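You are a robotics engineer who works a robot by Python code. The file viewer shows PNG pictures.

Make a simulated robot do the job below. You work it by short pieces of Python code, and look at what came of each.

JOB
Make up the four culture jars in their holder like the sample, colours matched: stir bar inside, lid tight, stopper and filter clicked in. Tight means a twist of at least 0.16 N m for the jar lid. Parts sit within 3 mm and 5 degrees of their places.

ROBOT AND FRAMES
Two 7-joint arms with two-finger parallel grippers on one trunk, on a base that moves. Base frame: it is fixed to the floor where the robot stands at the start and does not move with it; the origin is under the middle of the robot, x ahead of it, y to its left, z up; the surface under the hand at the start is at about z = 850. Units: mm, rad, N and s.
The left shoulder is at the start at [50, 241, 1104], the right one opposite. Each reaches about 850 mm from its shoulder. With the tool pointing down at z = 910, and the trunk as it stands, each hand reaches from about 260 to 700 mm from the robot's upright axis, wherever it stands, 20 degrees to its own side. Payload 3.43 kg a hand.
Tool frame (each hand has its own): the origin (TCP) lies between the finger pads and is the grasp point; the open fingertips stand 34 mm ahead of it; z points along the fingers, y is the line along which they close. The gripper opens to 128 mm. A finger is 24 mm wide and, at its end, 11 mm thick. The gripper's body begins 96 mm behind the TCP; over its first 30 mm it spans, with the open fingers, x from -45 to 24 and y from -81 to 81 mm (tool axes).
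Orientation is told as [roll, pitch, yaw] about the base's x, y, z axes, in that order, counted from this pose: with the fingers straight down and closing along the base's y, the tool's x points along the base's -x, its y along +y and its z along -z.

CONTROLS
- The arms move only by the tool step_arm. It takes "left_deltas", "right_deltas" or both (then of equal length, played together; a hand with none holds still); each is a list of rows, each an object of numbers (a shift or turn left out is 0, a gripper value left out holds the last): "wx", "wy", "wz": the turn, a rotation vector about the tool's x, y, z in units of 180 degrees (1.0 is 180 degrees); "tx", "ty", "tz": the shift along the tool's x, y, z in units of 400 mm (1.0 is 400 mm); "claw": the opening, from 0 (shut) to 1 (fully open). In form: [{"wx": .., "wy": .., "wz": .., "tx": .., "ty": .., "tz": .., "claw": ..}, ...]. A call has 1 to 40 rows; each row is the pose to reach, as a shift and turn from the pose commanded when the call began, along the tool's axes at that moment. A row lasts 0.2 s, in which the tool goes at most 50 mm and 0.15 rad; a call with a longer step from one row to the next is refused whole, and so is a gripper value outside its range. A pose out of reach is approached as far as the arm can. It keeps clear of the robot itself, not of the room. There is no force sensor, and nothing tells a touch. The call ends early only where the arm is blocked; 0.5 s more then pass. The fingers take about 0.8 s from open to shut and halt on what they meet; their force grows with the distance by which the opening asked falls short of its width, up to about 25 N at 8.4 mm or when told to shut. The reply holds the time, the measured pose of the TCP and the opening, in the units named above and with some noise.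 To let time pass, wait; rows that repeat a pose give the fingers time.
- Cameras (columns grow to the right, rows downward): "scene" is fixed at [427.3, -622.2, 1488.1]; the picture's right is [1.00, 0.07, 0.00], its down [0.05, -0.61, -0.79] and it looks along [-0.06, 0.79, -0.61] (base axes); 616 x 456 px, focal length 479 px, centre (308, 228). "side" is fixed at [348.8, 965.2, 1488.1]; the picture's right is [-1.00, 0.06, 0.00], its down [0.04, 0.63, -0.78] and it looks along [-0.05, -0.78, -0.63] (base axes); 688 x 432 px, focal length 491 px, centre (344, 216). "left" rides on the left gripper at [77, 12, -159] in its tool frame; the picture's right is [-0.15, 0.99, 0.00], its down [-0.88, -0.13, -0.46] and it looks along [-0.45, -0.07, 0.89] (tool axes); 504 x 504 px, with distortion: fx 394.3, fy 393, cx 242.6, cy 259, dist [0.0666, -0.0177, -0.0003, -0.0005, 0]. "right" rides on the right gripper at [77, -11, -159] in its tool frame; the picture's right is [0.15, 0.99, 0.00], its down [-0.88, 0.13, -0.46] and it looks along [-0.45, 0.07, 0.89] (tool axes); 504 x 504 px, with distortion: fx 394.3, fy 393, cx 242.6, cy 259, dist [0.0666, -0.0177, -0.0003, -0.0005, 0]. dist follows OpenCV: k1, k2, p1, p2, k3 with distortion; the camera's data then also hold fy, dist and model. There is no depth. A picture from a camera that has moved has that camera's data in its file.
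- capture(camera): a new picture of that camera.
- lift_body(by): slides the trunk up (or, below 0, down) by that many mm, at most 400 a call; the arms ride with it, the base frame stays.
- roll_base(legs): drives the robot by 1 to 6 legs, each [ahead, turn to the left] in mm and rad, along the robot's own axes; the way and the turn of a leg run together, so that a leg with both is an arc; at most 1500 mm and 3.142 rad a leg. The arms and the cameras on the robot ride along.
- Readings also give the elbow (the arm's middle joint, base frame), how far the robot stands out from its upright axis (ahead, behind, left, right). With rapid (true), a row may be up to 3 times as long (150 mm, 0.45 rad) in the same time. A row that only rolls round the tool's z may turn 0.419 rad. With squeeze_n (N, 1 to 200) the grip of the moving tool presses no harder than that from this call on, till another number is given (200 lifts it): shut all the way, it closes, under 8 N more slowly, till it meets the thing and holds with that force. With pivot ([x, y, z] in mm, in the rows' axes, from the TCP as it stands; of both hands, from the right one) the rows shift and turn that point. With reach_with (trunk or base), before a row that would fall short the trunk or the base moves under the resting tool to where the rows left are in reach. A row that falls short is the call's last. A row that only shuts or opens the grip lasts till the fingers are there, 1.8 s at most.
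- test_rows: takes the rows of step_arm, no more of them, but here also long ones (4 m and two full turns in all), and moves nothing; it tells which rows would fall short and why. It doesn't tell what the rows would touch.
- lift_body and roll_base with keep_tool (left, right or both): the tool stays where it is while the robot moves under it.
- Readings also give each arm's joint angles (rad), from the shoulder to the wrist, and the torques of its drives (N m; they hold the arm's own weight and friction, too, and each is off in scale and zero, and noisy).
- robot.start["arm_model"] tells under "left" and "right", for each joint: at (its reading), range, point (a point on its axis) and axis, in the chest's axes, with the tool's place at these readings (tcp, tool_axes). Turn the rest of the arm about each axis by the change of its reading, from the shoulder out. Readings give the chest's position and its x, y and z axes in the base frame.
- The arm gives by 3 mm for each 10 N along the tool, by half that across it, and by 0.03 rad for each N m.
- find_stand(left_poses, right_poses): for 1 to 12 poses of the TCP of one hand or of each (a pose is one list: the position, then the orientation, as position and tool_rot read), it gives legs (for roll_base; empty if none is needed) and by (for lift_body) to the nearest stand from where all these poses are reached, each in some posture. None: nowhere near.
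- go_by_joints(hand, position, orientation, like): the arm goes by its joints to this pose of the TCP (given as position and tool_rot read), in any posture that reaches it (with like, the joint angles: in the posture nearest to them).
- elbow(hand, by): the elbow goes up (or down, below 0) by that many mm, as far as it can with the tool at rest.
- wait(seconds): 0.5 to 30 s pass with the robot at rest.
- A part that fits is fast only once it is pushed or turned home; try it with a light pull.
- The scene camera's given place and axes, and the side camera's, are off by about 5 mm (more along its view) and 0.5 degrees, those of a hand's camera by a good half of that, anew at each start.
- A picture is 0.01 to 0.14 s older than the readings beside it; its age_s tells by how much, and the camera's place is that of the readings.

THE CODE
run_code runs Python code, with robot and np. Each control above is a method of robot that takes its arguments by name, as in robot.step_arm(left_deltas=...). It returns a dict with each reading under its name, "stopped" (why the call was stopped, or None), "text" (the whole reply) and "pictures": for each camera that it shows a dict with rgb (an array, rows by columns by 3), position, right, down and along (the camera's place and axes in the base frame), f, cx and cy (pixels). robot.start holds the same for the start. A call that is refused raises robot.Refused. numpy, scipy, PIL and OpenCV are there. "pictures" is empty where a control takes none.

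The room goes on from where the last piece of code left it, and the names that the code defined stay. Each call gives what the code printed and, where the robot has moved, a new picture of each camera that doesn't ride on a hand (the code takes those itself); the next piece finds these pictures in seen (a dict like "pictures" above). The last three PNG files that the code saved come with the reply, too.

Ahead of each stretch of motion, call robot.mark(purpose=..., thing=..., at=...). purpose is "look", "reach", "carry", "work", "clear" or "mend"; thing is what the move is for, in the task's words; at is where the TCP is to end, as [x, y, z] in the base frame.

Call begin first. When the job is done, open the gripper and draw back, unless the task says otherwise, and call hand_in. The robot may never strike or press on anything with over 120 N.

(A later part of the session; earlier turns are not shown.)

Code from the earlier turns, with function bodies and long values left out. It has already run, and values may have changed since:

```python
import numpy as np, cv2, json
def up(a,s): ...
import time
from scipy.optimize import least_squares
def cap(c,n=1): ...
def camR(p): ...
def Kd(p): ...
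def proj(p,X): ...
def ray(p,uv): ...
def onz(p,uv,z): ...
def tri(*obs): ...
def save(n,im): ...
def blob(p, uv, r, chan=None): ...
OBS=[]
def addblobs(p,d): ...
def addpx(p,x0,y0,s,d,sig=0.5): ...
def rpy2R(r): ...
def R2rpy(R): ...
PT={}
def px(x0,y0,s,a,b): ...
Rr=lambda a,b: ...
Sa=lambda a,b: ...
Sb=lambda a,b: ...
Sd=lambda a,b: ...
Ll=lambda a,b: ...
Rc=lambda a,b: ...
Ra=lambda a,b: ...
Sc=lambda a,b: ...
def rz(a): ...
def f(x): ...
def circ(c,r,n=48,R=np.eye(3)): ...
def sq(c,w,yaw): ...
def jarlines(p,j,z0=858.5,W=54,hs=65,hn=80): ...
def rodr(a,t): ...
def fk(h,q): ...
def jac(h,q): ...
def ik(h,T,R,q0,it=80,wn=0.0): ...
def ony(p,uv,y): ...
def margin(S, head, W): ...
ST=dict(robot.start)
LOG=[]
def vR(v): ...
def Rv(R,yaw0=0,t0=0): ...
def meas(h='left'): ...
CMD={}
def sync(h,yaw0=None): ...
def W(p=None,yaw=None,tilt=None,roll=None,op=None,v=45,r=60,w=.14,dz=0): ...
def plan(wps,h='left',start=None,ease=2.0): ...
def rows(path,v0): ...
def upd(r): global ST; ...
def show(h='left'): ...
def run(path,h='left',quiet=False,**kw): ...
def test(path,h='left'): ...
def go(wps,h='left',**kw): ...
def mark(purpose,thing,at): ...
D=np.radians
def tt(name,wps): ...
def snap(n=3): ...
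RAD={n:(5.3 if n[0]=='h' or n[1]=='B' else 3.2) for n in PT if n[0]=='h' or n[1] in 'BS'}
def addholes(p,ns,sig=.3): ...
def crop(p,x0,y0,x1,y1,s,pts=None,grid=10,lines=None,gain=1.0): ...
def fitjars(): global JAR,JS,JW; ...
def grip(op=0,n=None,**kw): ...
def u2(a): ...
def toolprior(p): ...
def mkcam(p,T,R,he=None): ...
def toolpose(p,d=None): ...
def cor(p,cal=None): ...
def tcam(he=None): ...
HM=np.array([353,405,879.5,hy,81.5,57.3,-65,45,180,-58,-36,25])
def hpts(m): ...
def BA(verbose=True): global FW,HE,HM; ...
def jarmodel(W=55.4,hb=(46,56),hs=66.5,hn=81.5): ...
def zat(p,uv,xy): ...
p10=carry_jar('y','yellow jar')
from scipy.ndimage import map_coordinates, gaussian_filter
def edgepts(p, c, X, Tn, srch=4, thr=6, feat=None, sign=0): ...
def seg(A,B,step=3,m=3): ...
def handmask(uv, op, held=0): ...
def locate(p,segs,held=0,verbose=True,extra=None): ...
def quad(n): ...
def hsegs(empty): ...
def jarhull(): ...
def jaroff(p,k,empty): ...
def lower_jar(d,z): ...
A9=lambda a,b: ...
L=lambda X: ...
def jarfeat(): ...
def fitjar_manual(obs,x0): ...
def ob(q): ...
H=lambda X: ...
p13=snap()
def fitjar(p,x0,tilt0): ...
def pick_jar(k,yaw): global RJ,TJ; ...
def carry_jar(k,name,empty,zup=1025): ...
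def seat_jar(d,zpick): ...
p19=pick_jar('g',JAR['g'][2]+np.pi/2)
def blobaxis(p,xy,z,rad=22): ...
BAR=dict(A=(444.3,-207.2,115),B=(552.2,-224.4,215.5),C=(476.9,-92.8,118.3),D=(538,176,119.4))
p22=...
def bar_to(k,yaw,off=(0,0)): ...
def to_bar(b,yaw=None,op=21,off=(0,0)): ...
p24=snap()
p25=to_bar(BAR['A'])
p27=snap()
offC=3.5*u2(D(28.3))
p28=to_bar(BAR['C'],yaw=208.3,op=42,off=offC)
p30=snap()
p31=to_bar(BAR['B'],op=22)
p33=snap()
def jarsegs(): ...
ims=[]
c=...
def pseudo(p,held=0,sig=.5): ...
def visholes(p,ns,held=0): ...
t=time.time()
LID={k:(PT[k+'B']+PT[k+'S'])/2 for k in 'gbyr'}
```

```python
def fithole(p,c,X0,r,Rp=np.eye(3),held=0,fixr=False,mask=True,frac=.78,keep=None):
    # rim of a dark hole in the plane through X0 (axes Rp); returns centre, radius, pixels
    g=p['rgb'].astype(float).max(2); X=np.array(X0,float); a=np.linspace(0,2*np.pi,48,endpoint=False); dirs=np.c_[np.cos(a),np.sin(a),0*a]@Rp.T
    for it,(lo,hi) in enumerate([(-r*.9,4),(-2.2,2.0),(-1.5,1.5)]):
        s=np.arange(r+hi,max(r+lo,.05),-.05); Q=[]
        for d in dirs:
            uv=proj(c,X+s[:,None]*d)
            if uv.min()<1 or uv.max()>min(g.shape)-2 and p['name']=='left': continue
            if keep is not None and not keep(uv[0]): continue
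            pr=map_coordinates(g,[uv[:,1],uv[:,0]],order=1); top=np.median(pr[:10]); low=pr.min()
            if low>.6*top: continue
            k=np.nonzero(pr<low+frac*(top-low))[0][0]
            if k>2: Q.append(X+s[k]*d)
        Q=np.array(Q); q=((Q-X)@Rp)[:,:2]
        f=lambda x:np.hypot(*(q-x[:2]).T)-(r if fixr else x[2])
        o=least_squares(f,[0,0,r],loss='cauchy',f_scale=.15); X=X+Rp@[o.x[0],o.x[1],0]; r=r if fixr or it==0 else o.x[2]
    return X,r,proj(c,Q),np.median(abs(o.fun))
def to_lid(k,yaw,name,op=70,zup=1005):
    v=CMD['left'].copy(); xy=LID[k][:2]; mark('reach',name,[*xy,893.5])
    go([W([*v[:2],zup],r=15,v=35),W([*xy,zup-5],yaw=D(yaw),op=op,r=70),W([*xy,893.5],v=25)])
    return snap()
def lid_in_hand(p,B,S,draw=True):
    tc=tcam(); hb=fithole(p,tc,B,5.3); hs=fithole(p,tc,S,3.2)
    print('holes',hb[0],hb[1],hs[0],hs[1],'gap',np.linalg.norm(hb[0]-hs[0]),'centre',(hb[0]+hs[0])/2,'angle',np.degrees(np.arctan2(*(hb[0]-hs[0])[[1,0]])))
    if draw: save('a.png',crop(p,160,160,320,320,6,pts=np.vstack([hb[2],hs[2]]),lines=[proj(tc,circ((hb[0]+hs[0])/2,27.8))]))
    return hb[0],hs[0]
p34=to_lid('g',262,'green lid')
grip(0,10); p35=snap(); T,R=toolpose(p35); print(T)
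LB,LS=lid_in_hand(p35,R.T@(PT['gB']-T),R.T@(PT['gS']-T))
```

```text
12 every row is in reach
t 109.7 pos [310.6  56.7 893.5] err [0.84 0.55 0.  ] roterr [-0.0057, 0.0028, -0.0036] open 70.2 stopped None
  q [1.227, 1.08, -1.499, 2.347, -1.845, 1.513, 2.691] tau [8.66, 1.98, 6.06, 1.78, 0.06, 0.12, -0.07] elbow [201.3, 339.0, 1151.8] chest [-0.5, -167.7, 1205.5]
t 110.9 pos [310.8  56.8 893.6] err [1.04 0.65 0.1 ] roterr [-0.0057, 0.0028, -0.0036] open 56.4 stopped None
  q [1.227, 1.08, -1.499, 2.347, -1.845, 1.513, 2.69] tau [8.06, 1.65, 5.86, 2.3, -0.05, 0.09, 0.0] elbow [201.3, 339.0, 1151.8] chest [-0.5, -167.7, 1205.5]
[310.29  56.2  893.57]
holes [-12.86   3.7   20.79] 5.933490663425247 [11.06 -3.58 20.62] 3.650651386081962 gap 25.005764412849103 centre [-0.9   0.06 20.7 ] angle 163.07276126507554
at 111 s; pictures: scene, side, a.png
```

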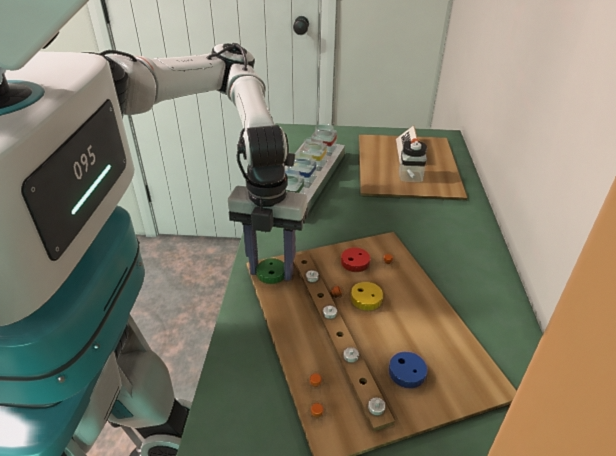

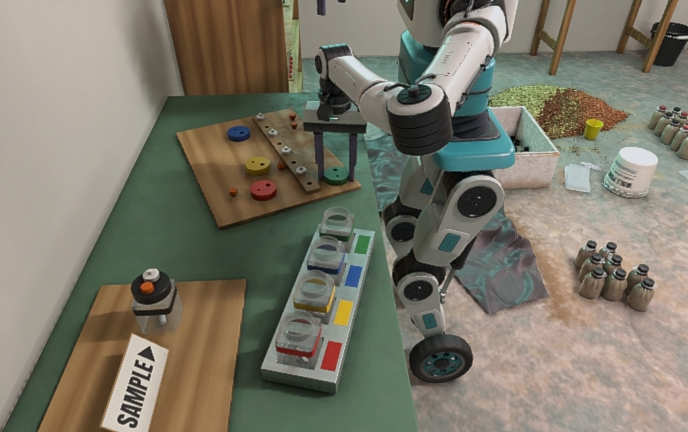

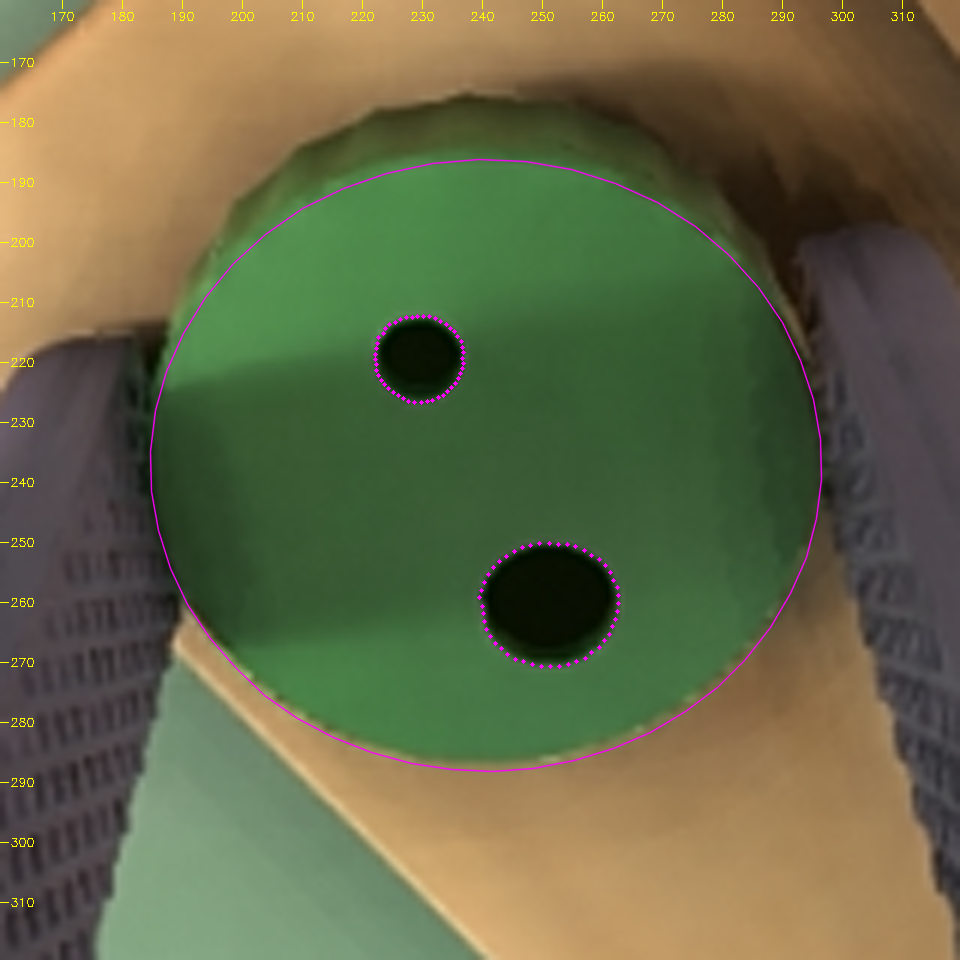

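```python
def arc(c,r,a0,a1,n,Rp=np.eye(3)):
    a=np.radians(np.linspace(a0,a1,n)); return np.array(c)+np.c_[r*np.cos(a),r*np.sin(a),0*a]@Rp.T,np.c_[-np.sin(a),np.cos(a),0*a]@Rp.T
def fitcirc(p,c,X0,r,arcs,Rp=np.eye(3),srchs=(3,1.8),fixr=False,**kw):
    X0=np.array(X0,float)
    for s_ in srchs:
        X,Tn=[np.vstack(a) for a in zip(*[arc(X0,r,a,b,max(5,int((b-a)/5)),Rp) for a,b in arcs])]
        i,n,m=edgepts(p,c,X,Tn,s_,**kw); U=(X[i]-X0)/r
        f=lambda x:np.r_[((proj(c,X0+Rp@[x[0],x[1],0]+U*(r if fixr else x[2]))-m)*n).sum(1),(x[2]-r)*.01]
        o=least_squares(f,[0,0,r],loss='cauchy',f_scale=.4); X0=X0+Rp@[o.x[0],o.x[1],0]; r=r if fixr else o.x[2]
    return X0,r,m,np.median(abs(o.fun))
LC,r,m,e=fitcirc(p35,tcam(),(LB+LS)/2+[.9,0,0],27.8,[(-45,45),(125,235)]); print(LC,r,e,np.linalg.norm(LB-LC),np.linalg.norm(LS-LC))
def lidhull(): return np.vstack([circ(LC,29.5,16),circ(LC+[0,0,16],29.5,16)])
def lid_over(k,yaw,name,zup=1010):
    v=CMD['left'].copy(); xy=PT['P'+k][:2]-(vR([0,0,0,D(yaw),0,0])@LC)[:2]; zh=940.3+15.5+LC[2]+5
    mark('carry',name,[*xy,968])
    go([W([*v[:2],zup],r=70,v=40),W([*xy,zup],yaw=D(yaw),r=20),W([*xy,zh],v=15)])
    p=snap(); m=locate(p,jarsegs(),lidhull()); T,R=toolpose(p); c=cor(p); X=T+R@LC
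    print('lid top',X,'off',PT['P'+k][:2]-X[:2],'tool-cmd',T-p['cmd'][:3])
    save('a.png',crop(p,60,40,420,350,3.5,pts=m,lines=[proj(tcam(),circ(LC,27.8)),proj(c,sq([*PT['P'+k][:2],924.6],52.2,HM[3]))]))
    return p,PT['P'+k][:2]-X[:2]
p36,d=lid_over('g',325,'green lid')
```

```text
[-0.12 -0.02 20.7 ] 27.822462285757783 0.19432136188599344 13.271497001332232 11.736035487176995
14 every row is in reach
t 114.0 pos [319.2 290.3 981.7] err [0.1  1.02 0.2 ] roterr [-0.0019, 0.0025, 0.0009] open 56.4 stopped None
  q [1.34, 1.681, -1.311, 2.063, -1.532, 1.588, 2.913] tau [4.56, 2.62, 7.09, 0.57, -0.05, -0.06, -0.09] elbow [29.8, 382.8, 1211.6] chest [-0.5, -167.7, 1204.7]
locate n 191 med res px 0.23574159529727134 d [-0.13  0.55 -0.81  1.03  3.47 -0.01]
lid top [318.73 290.21 960.23] off [ 0.45 -1.01] tool-cmd [-0.34  1.01 -0.57]
at 114 s; pictures: scene, side, a.png
```

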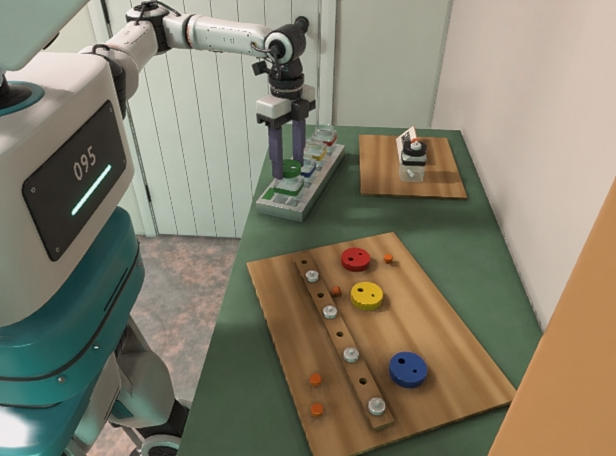

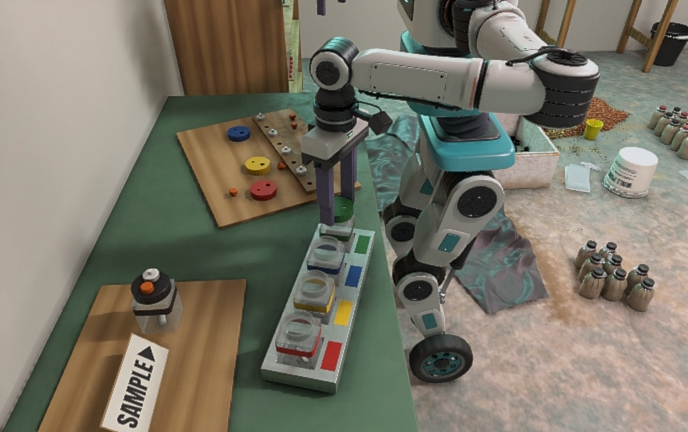

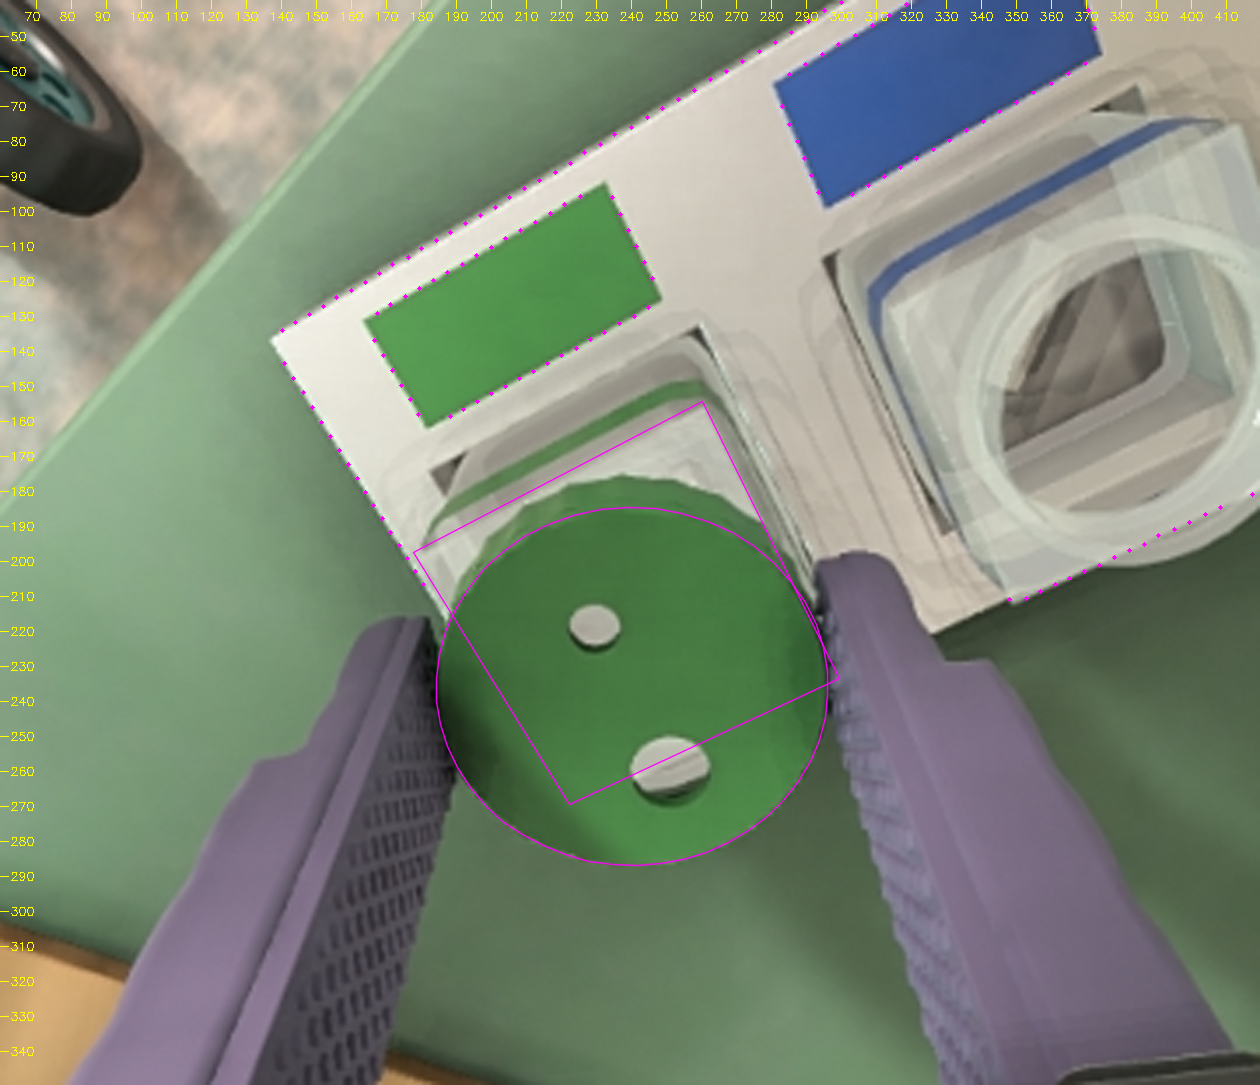

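```python
v=CMD['left'].copy(); xy=v[:2]+d
run(plan([W([*xy,v[2]-3],v=4,r=1),W([*xy,968],v=4)],ease=1))
p37=snap(); m=locate(p37,jarsegs(),lidhull()); T,R=toolpose(p37); print('tool-cmd',T-CMD['left'][:3],'lid top',T+R@LC-PT['Pg']*[1,1,0])
print(fitcirc(p37,tcam(),LC,27.8,[(-45,45),(125,235)])[:2])
save('a.png',crop(p37,150,130,330,310,6,lines=[proj(tcam(),circ(LC,27.8)),proj(tcam(),circ(LB,5.9)),proj(tcam(),circ(LS,3.6))]))
```

```text
t 115.3 pos [319.8 288.2 969.9] err [ 0.25 -0.07  1.9 ] roterr [-0.0019, 0.0025, 0.0009] open 56.4 stopped None
  q [1.319, 1.676, -1.328, 2.063, -1.55, 1.553, 2.918] tau [2.7, 1.82, 5.33, 0.74, -0.2, 0.08, 0.02] elbow [37.8, 382.0, 1213.2] chest [-0.7, -168.0, 1204.8]
locate n 163 med res px 0.18600215979356052 d [ 0.1   0.41 -0.55  0.14 -0.57  0.94]
tool-cmd [-0.07  0.64  2.12] lid top [  0.35  -0.41 949.42]
(array([-0.22,  0.01, 20.7 ]), np.float64(27.959471895638707))
at 115 s; pictures: scene, side, a.png
```

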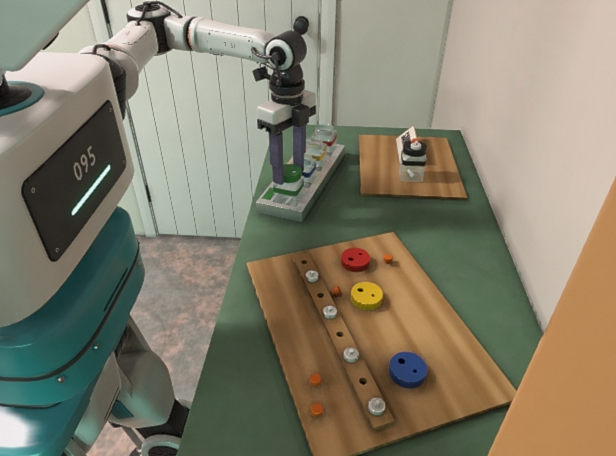

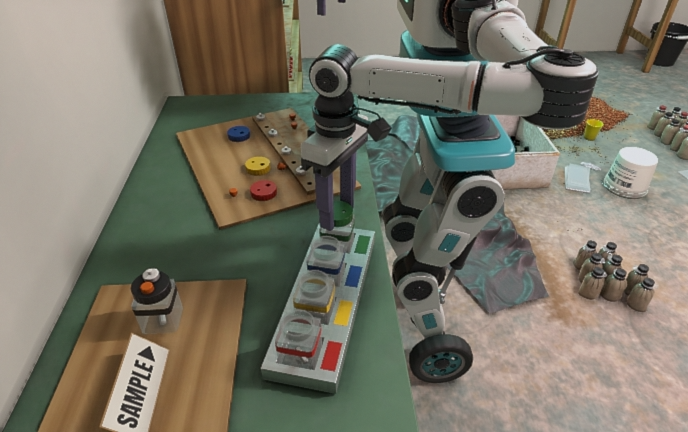

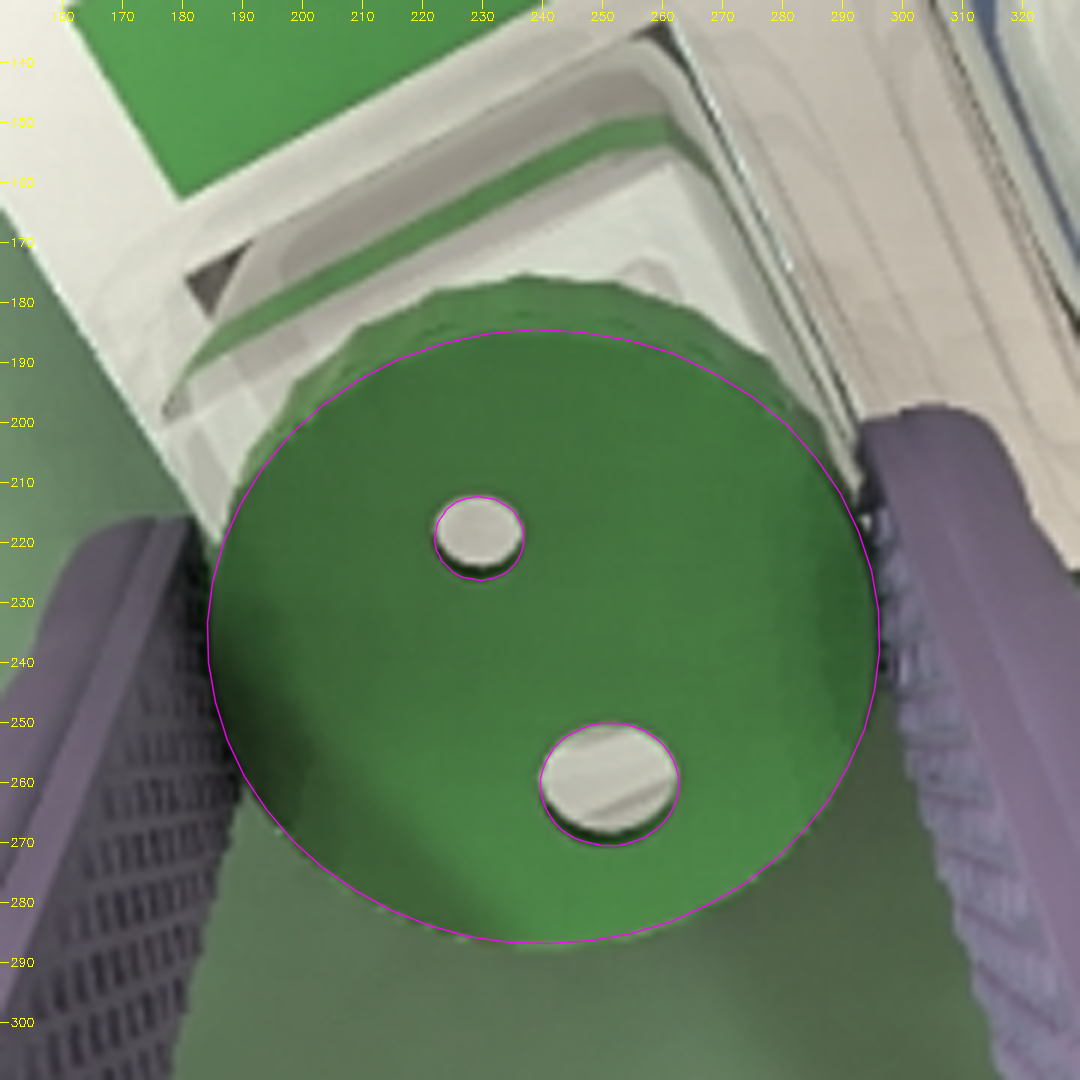

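```python
def fithole(p,c,X0,r,Rp=np.eye(3),fixr=False,keep=None,wide=3.5):
    im=p['rgb'].astype(float); X=np.array(X0,float); a=np.linspace(0,2*np.pi,48,endpoint=False); dirs=np.c_[np.cos(a),np.sin(a),0*a]@Rp.T
    for it,(lo,hi) in enumerate([(-r*.95,wide),(-2.5,2.0),(-2.0,1.4)]):
        s=np.arange(r+hi,max(r+lo,.05),-.05); Q=[]
        for d in dirs:
            uv=proj(c,X+s[:,None]*d)
            if uv.min()<1 or uv.max()>502: continue
            if keep is not None and not keep(uv[::8]): continue
            pr=np.stack([map_coordinates(im[...,k],[uv[:,1],uv[:,0]],order=1) for k in range(3)],1); top=np.median(pr[:8],0)
            e=np.linalg.norm(pr-top,axis=1); k=np.nonzero(e>max(22,.22*np.linalg.norm(top)))[0]
            if not len(k) or k[0]<4: continue
            k=k[0]; mmpx=.05*np.linalg.norm(uv[0]-uv[-1])/(s[0]-s[-1]); w=int(1.3/mmpx)
            pk=e[k:k+w+1].max(); k=np.nonzero(e>.5*pk)[0][0]
            Q.append(X+s[k]*d)
        Q=np.array(Q); q=((Q-X)@Rp)[:,:2]
        o=least_squares(lambda x:np.r_[np.hypot(*(q-x[:2]).T)-(r if fixr else x[2]),(x[2]-r)*.01],[0,0,r],loss='cauchy',f_scale=.15); X=X+Rp@[o.x[0],o.x[1],0]; r=r if fixr or it==0 else o.x[2]
    return X,r,proj(c,Q),np.median(abs(o.fun))
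print(fithole(p37,tcam(),LB,5.7)[:2],fithole(p37,tcam(),LS,3.5)[:2],fithole(p35,tcam(),LB,5.7)[:2],fithole(p35,tcam(),LS,3.5)[:2])
def screw(deg,dz,step=.36,n=None,ctr=None):
    v=CMD['left'].copy(); c0=v[:3]+vR(v)@LC; c1=c0.copy()
    if ctr is not None: c1[:2]=ctr
    N=int(np.ceil(abs(D(deg))/step+1)); t=np.arange(1,N+1.); e=1; vm=1/(N-e)
    s=np.where(t>N-e,1-vm*(N-t)**2/(2*e),vm*(t-e/2)); path=[]
    for a in s:
        w=v.copy(); w[3]=v[3]-D(deg)*a; w[:3]=c0+(c1-c0)*a+[0,0,dz*a]-vR(w)@LC; path.append(w)
    return run(np.array(path),**({'squeeze_n':n} if n else {}))
def lidangle(p,k=None):
    # turn of the lid in the hand since it was gripped
    tc=tcam(); im=p['rgb'].astype(float); best=None
    top=np.median([im[int(v),int(u)] for u,v in proj(tc,circ(LC,22,16))],0)
    A=np.arange(-180,180,1.); sc=[]
    for a in A:
        Rz=rz(D(a)); uv=proj(tc,np.vstack([circ(LC+Rz@(LB-LC),4.2,12),circ(LC+Rz@(LS-LC),2,6)]))
        sc.append(np.minimum(np.linalg.norm(im[uv[:,1].round().astype(int),uv[:,0].round().astype(int)]-top,axis=1),70).sum())
    sc=np.array(sc); w=sc>=sc.max()-20; a=np.degrees(np.angle(np.exp(1j*D(A[w])).mean())); Rz=rz(D(a))
    hb=fithole(p,tc,LC+Rz@(LB-LC),5.7); hs=fithole(p,tc,LC+Rz@(LS-LC),3.5); u=hb[0]-hs[0]; u0=LB-LS
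    a=(np.degrees(np.arctan2(u[1],u[0])-np.arctan2(u0[1],u0[0]))+180)%360-180
    print('slip',round(a,1),'gap',round(np.linalg.norm(u),2),'mid',(hb[0]+hs[0])/2)
    if k:
        locate(p,jarsegs(),lidhull()); T,R=toolpose(p); print('tool-cmd',T-p['cmd'][:3],'lid top',T+R@LC-PT['P'+k]*[1,1,0])
    save('a.png',crop(p,130,110,350,330,4.5,pts=np.vstack([hb[2],hs[2]]),lines=[proj(tc,circ(LC,27.8))]))
    return a,hb[0],hs[0]
mark('work','green lid',[*CMD['left'][:2],965])
screw(270,-2.7,n=8)
p38=snap(); _=lidangle(p38,'g')
```

```text
(array([-12.93,   3.64,  20.79]), np.float64(5.864637826415765)) (array([11.16, -3.67, 20.62]), np.float64(3.582308734021966)) (array([-12.85,   3.7 ,  20.79]), np.float64(5.698653880563383)) (array([11.04, -3.58, 20.62]), np.float64(3.4469834673621946))
t 118.7 pos [319.1 288.2 965.9] err [-0.48  0.1   0.6 ] roterr [-0.0029, -0.0041, -0.0019] open 56.4 stopped None
  q [1.319, 1.682, -1.332, 2.066, -1.552, 1.546, -1.799] tau [3.11, 1.82, 5.98, 0.09, 0.34, 0.56, -0.12] elbow [34.1, 381.4, 1207.8] chest [-0.8, -168.3, 1200.7]
slip -0.1 gap 25.13 mid [-0.95  0.02 20.7 ]
locate n 136 med res px 0.04594339132036808 d [-0.3   1.03  0.07  0.26  0.15  0.76]
tool-cmd [-0.76  0.91  1.72] lid top [ -0.21  -0.12 946.31]
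at 119 s; pictures: scene, side, a.png
```

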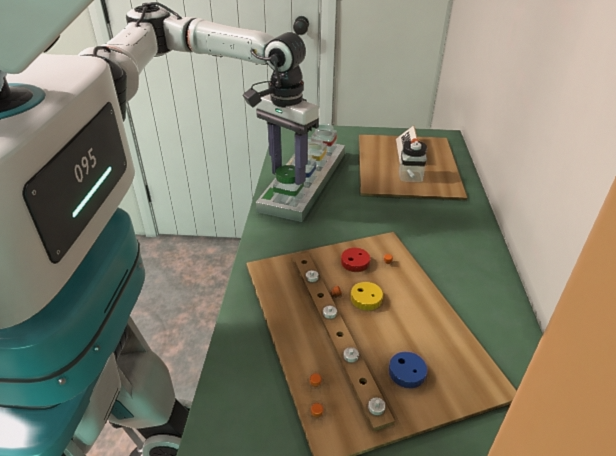

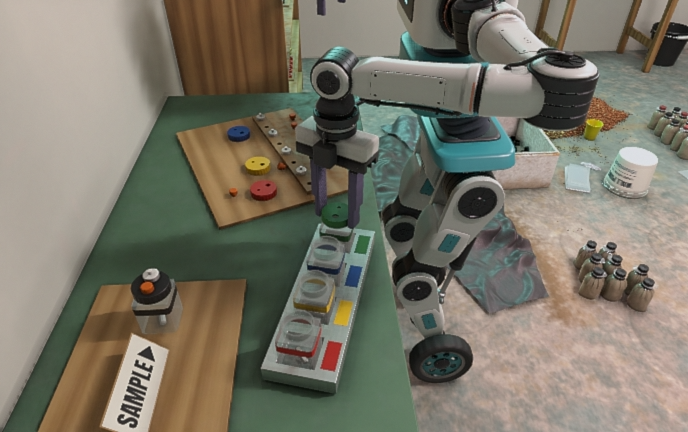

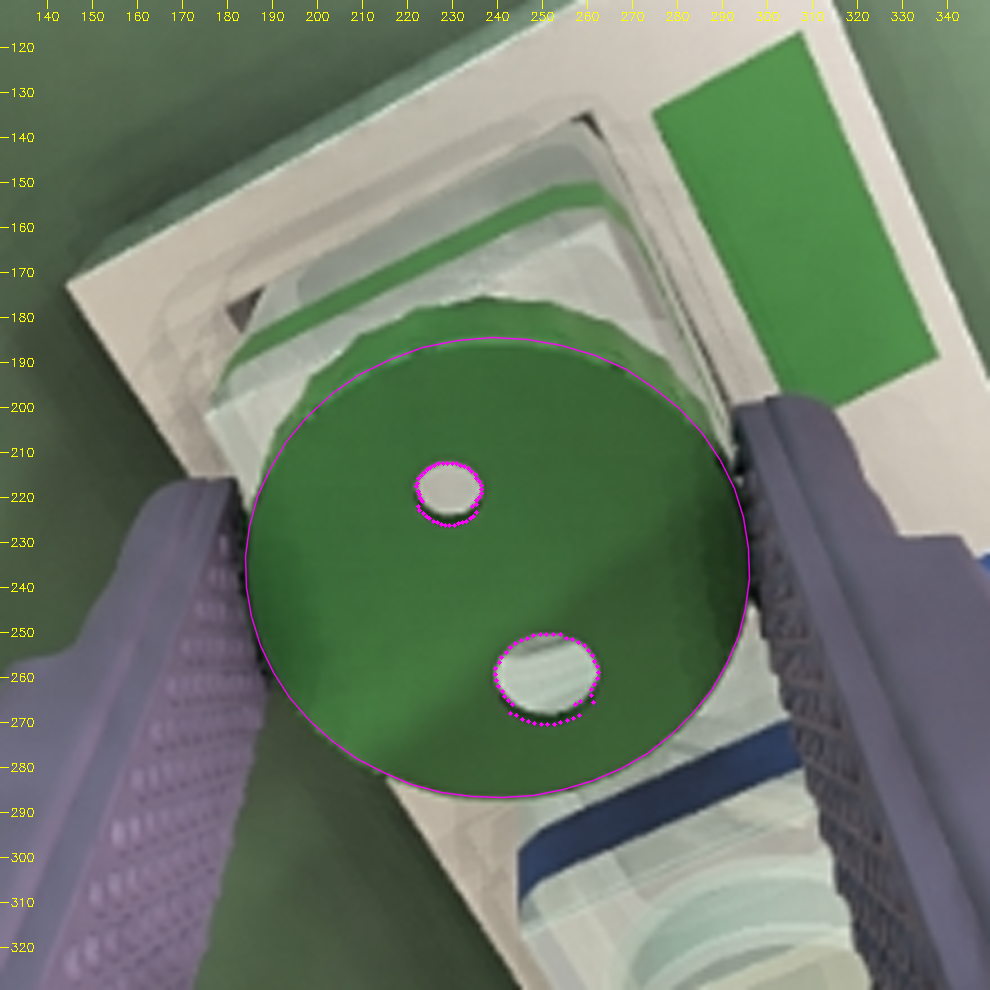

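```python
screw(65,-.6,step=.25)
p39=snap(); _=lidangle(p39,'g')
print([l[0]['left_joint torques'][6] for l in LOG])
```

```text
t 120.3 pos [318.5 288.8 966.2] err [-1.03  0.58  1.5 ] roterr [-0.0031, -0.0005, -0.0015] open 56.4 stopped None
  q [1.267, 1.679, -1.285, 2.063, -1.546, 1.541, -2.936] tau [3.19, 2.37, 6.51, 0.45, 0.01, 0.08, -0.12] elbow [35.4, 385.1, 1208.4] chest [-0.8, -168.4, 1200.7]
slip -0.1 gap 25.15 mid [-0.96 -0.   20.7 ]
locate n 191 med res px 0.10518390409422075 d [ 0.59  0.56 -0.47  0.21 -0.7   1.96]
tool-cmd [-0.58  1.04  1.52] lid top [ -0.11  -0.01 945.52]
[-0.08, -0.04, -0.03, -0.08, -0.01, -0.01, -0.11, -0.03, -0.05, -0.06, -0.12, -0.02, -0.11, -0.08, -0.04, -0.04, -0.11, -0.07, -0.03, -0.03, -0.07, -0.03, -0.16, -0.02, -0.11, -0.06, -0.04, -0.08, -0.07, -0.1, -0.06, -0.01, 0.02, -0.05, 0.02, -0.08, -0.03, -0.04, -0.04, -0.03, -0.03, -0.04, 0.0, -0.11, -0.1, -0.08, -0.07, 0.0, -0.09, 0.02, -0.12, -0.12]
at 120 s; pictures: scene, side, a.png
```

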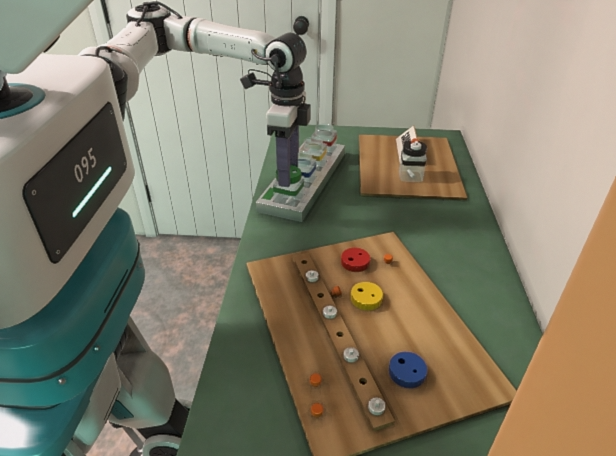

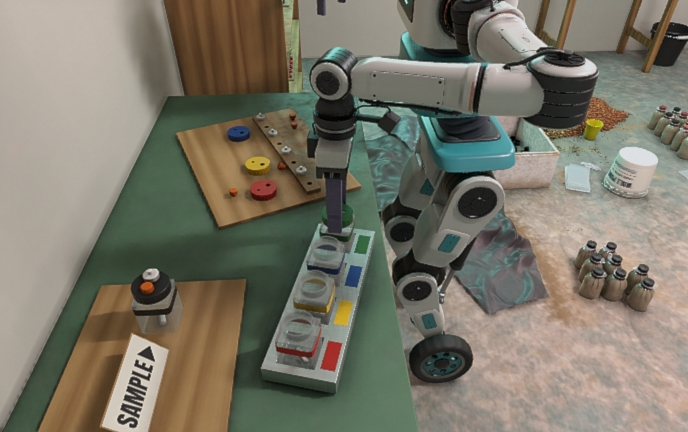

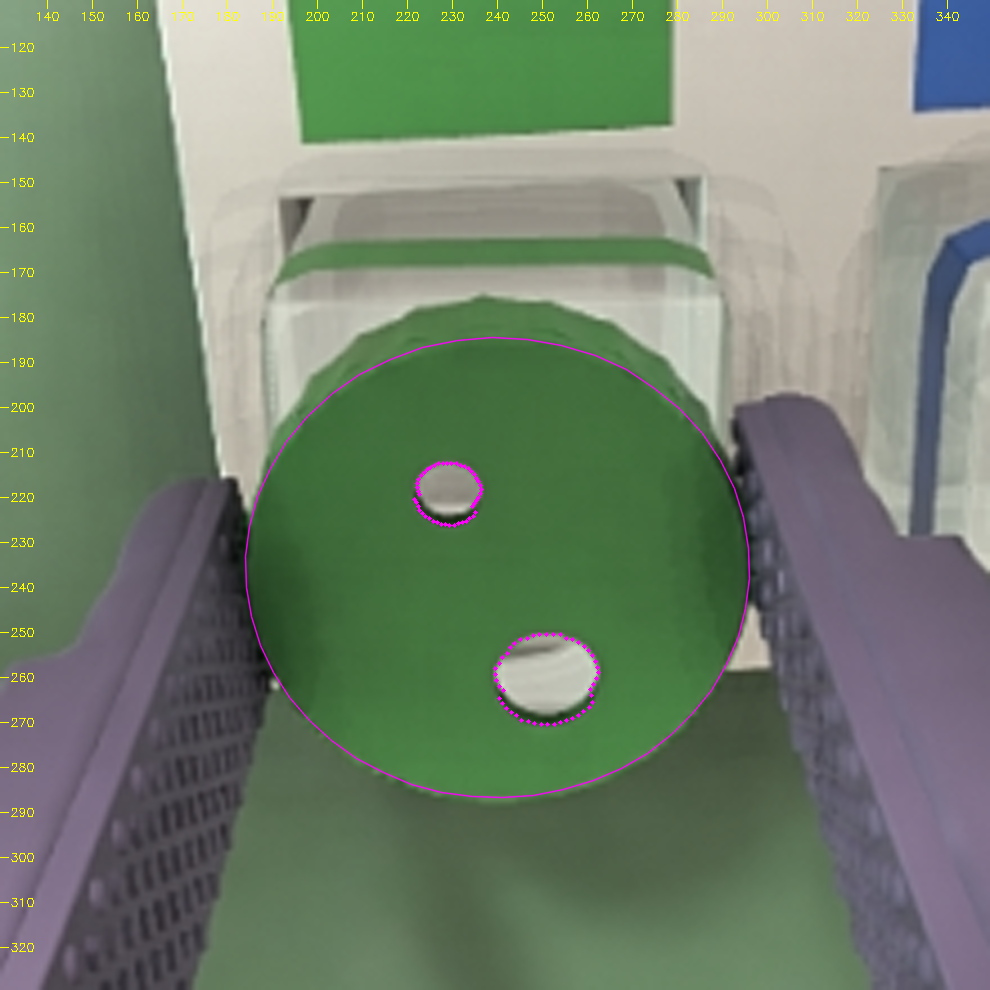

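```python
def regrip(deg,n=8):
    global LB,LS
    v=CMD['left'].copy(); grip(67,quiet=True)
    screw(-deg,1.0,step=.4); grip(0,n,quiet=True)
    Rz=rz(D(deg)); LB,LS=LC+Rz@(LB-LC),LC+Rz@(LS-LC)
regrip(270)
p40=snap(); a,LB,LS=lidangle(p40,'g')
screw(90,-1.8,step=.25)
p41=snap(); _=lidangle(p41,'g')
```

```text
t 124.1 pos [319.8 289.7 965.5] err [ 0.13  1.38 -0.2 ] roterr [-0.0038, -0.0044, 0.0043] open 67.5 stopped None
  q [1.11, 1.693, -1.136, 2.066, -1.531, 1.52, 1.778] tau [4.24, 5.16, 7.18, 0.41, -0.04, 0.0, 0.0] elbow [32.5, 382.5, 1215.4] chest [-0.9, -169.2, 1199.6]
slip 0.5 gap 25.03 mid [-1.08  0.37 20.7 ]
locate n 136 med res px 0.11316928501190959 d [ 0.08  0.34  0.04  0.28  0.78 -1.08]
tool-cmd [-0.31  1.71  0.38] lid top [  0.22   0.65 945.38]
t 127.6 pos [319.9 288.4 965.1] err [0.14 0.22 1.2 ] roterr [-0.0032, 0.0046, -0.0051] open 54.0 stopped None
  q [1.054, 1.688, -1.086, 2.059, -1.529, 1.52, 0.202] tau [3.6, 4.19, 6.34, 0.04, -0.03, 0.05, -0.13] elbow [37.3, 382.5, 1216.9] chest [-1.0, -169.4, 1199.6]
slip 0.1 gap 25.04 mid [-1.1   0.38 20.7 ]
locate n 133 med res px 0.12232299673991359 d [0.37 0.51 0.14 0.98 0.76 1.37]
tool-cmd [0.55 0.71 1.46] lid top [  0.9   -0.34 944.66]
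at 128 s; pictures: scene, side, a.png
```

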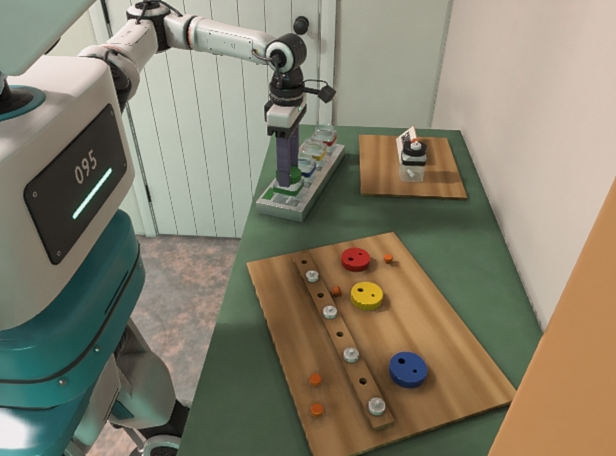

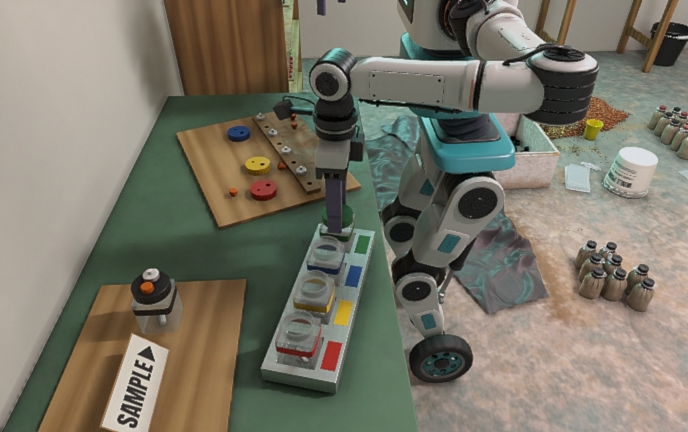

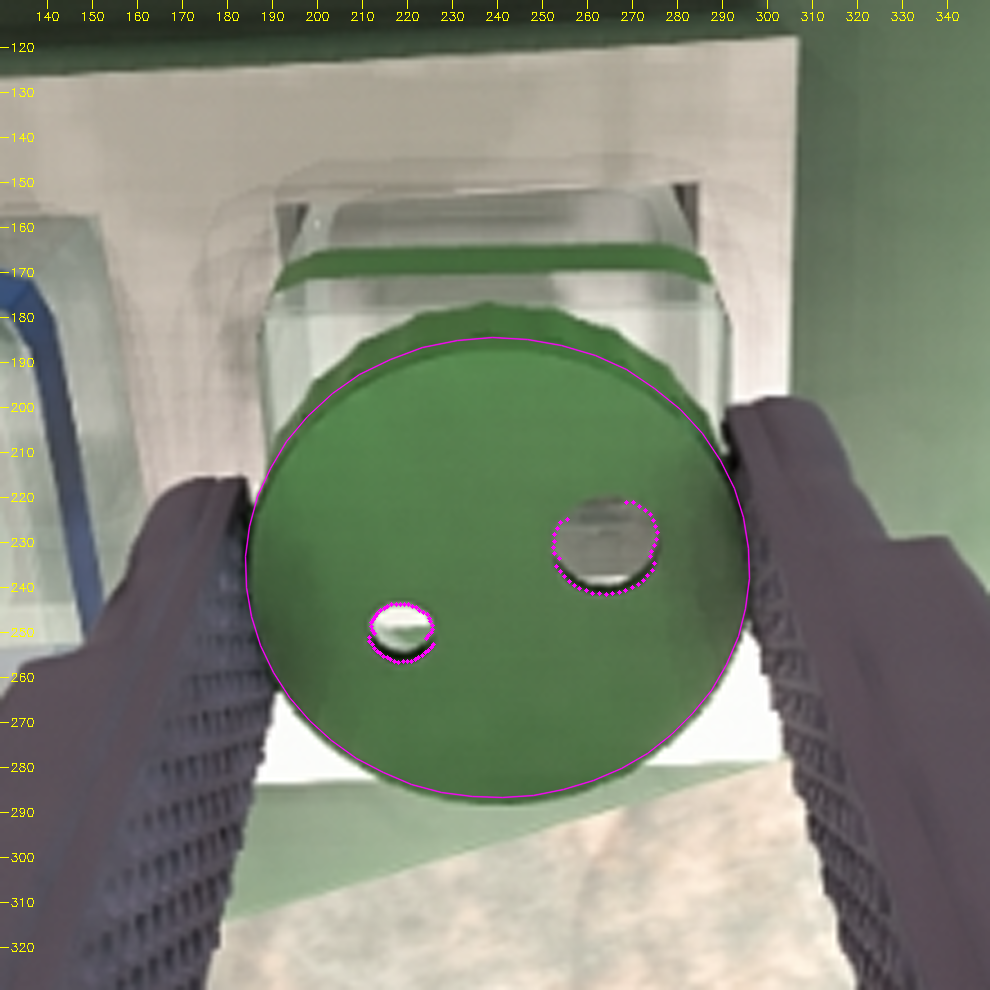

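```python
screw(45,-.3,step=.2)
p42=snap(); _=lidangle(p42,'g')
```

```text
t 128.9 pos [319.8 288.  964.6] err [ 0.09 -0.1   1.  ] roterr [0.0007, 0.0042, -0.0057] open 54.0 stopped None
  q [1.026, 1.686, -1.061, 2.061, -1.532, 1.52, -0.581] tau [3.45, 4.96, 6.22, 0.53, 0.01, 0.03, -0.12] elbow [36.8, 383.6, 1217.1] chest [-1.0, -169.4, 1199.6]
slip -0.1 gap 25.08 mid [-1.08  0.4  20.7 ]
locate n 195 med res px 0.12047065802016019 d [-0.07  0.42 -0.15  0.29  0.43  0.47]
tool-cmd [-0.19  0.29  0.75] lid top [  0.18  -0.67 943.65]
at 129 s; pictures: scene, side, a.png
```

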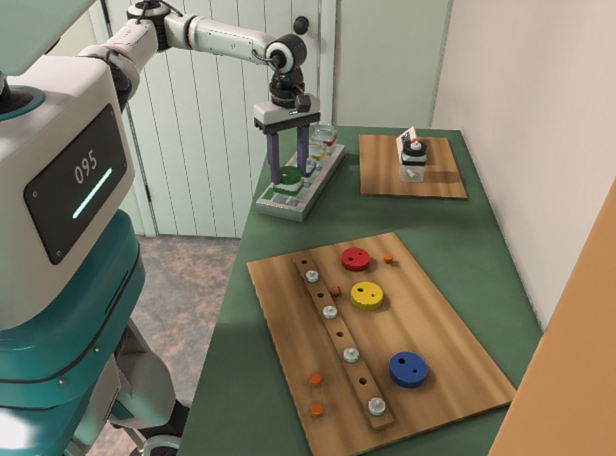

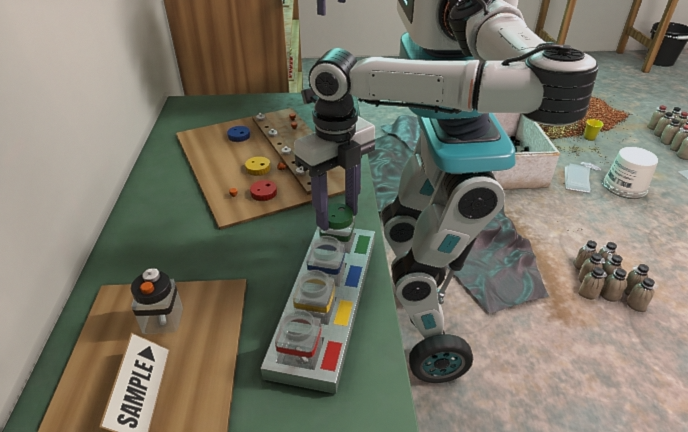

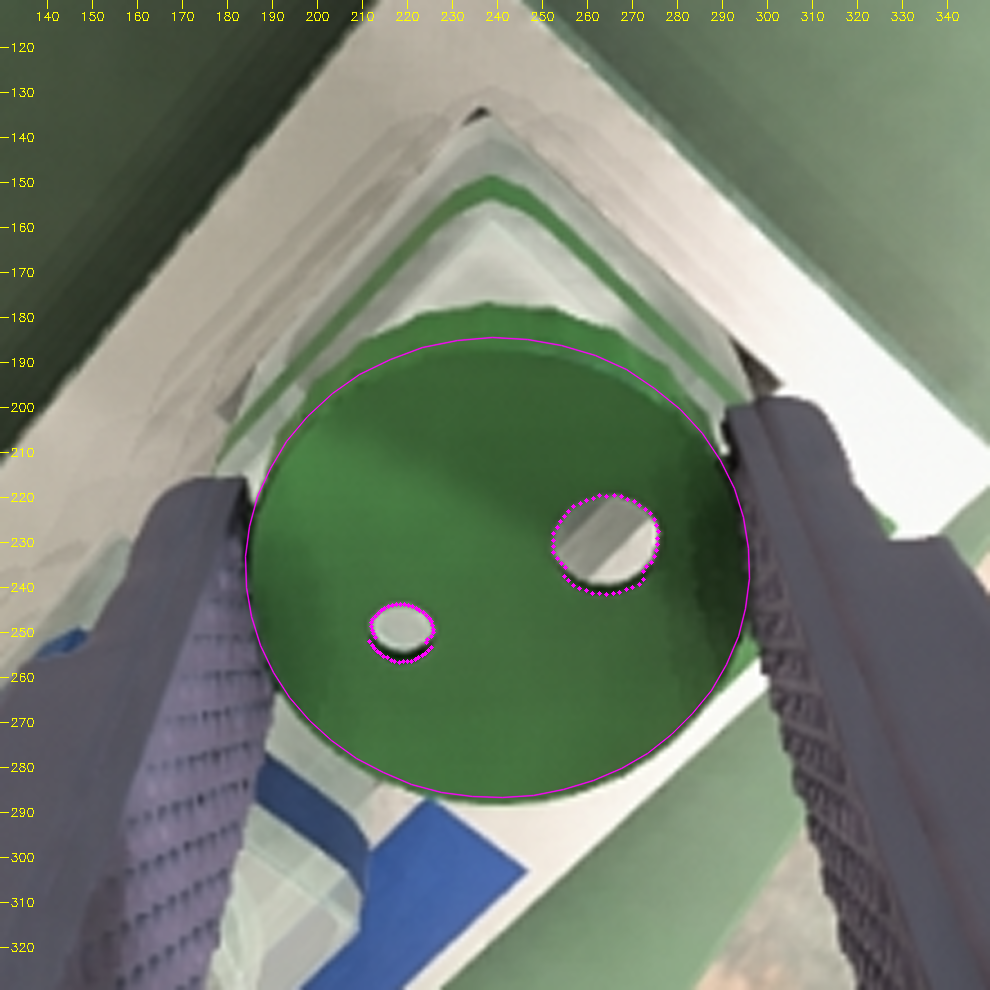

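```python
screw(60,-.6,step=.2)
p43=snap(); _=lidangle(p43,'g')
```

```text
t 130.6 pos [319.6 288.3 964.4] err [0.   0.21 1.4 ] roterr [0.0021, 0.0045, 0.0015] open 54.1 stopped None
  q [1.052, 1.686, -1.082, 2.065, -1.532, 1.525, -1.62] tau [3.63, 4.63, 6.26, 0.77, 0.02, 0.04, -0.32] elbow [34.3, 381.4, 1214.8] chest [-0.9, -168.3, 1196.7]
slip -1.5 gap 25.09 mid [-1.19  0.39 20.7 ]
locate n 125 med res px 0.06286033428993255 d [-0.82  0.43 -0.55  0.47  0.58 -0.46]
tool-cmd [-0.69  0.23  0.88] lid top [ -0.31  -0.74 943.18]
at 131 s; pictures: scene, side, a.png
```

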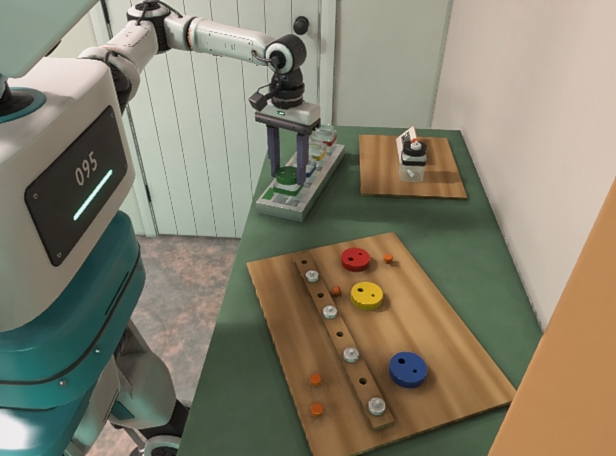

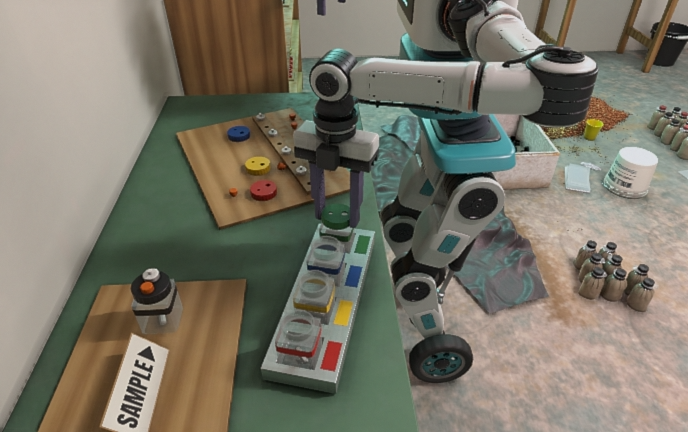

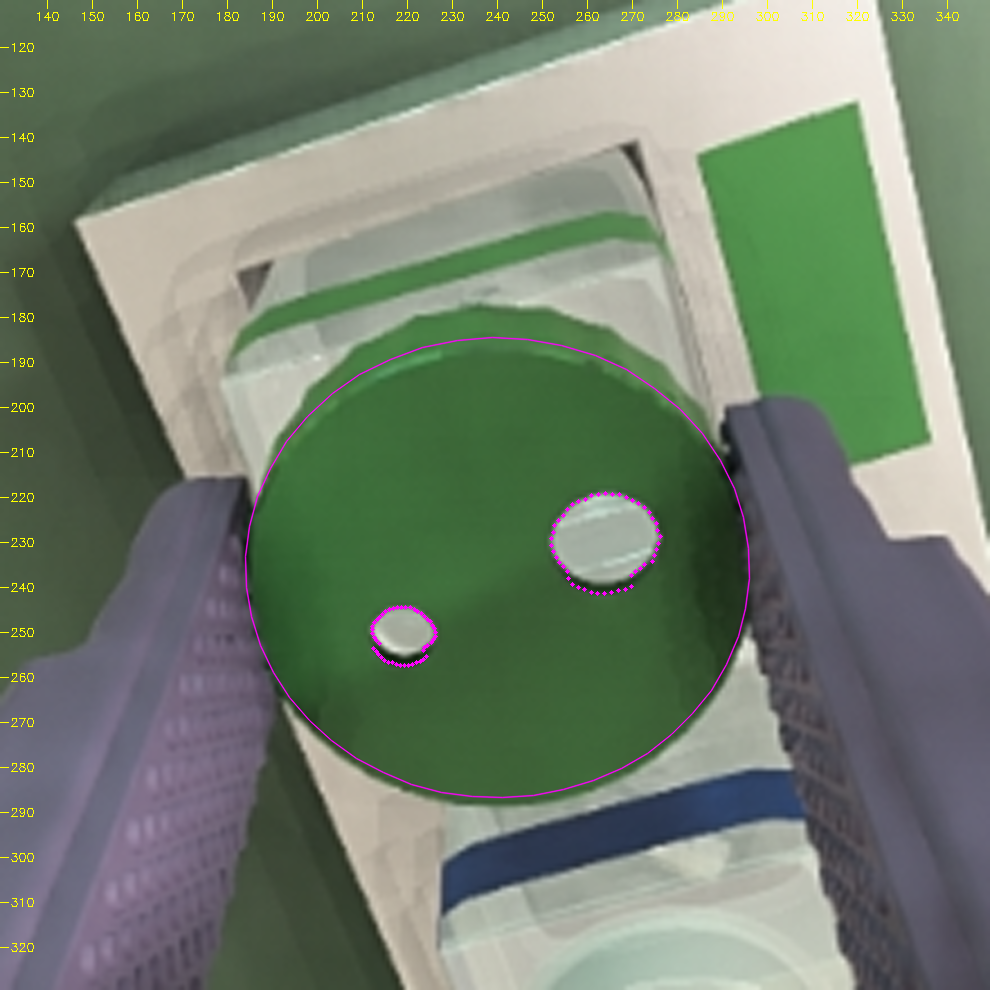

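```python
screw(8,0,step=.07)
p44=snap(); _=lidangle(p44,'g')
```

```text
t 131.4 pos [319.6 288.5 964.2] err [0.02 0.4  1.2 ] roterr [-0.0014, 0.0033, 0.0082] open 54.1 stopped None
  q [1.049, 1.689, -1.079, 2.063, -1.529, 1.522, -1.752] tau [4.39, 4.7, 6.77, 0.63, -0.13, 0.32, -0.4] elbow [34.3, 381.4, 1214.8] chest [-0.8, -168.1, 1196.6]
slip -2.2 gap 25.1 mid [-1.16  0.31 20.7 ]
locate n 133 med res px 0.06156336950889265 d [-0.08 -0.03 -0.35 -0.38 -0.06  3.57]
tool-cmd [-0.77  0.45  0.63] lid top [ -0.38  -0.6  942.92]
at 131 s; pictures: scene, side, a.png
```

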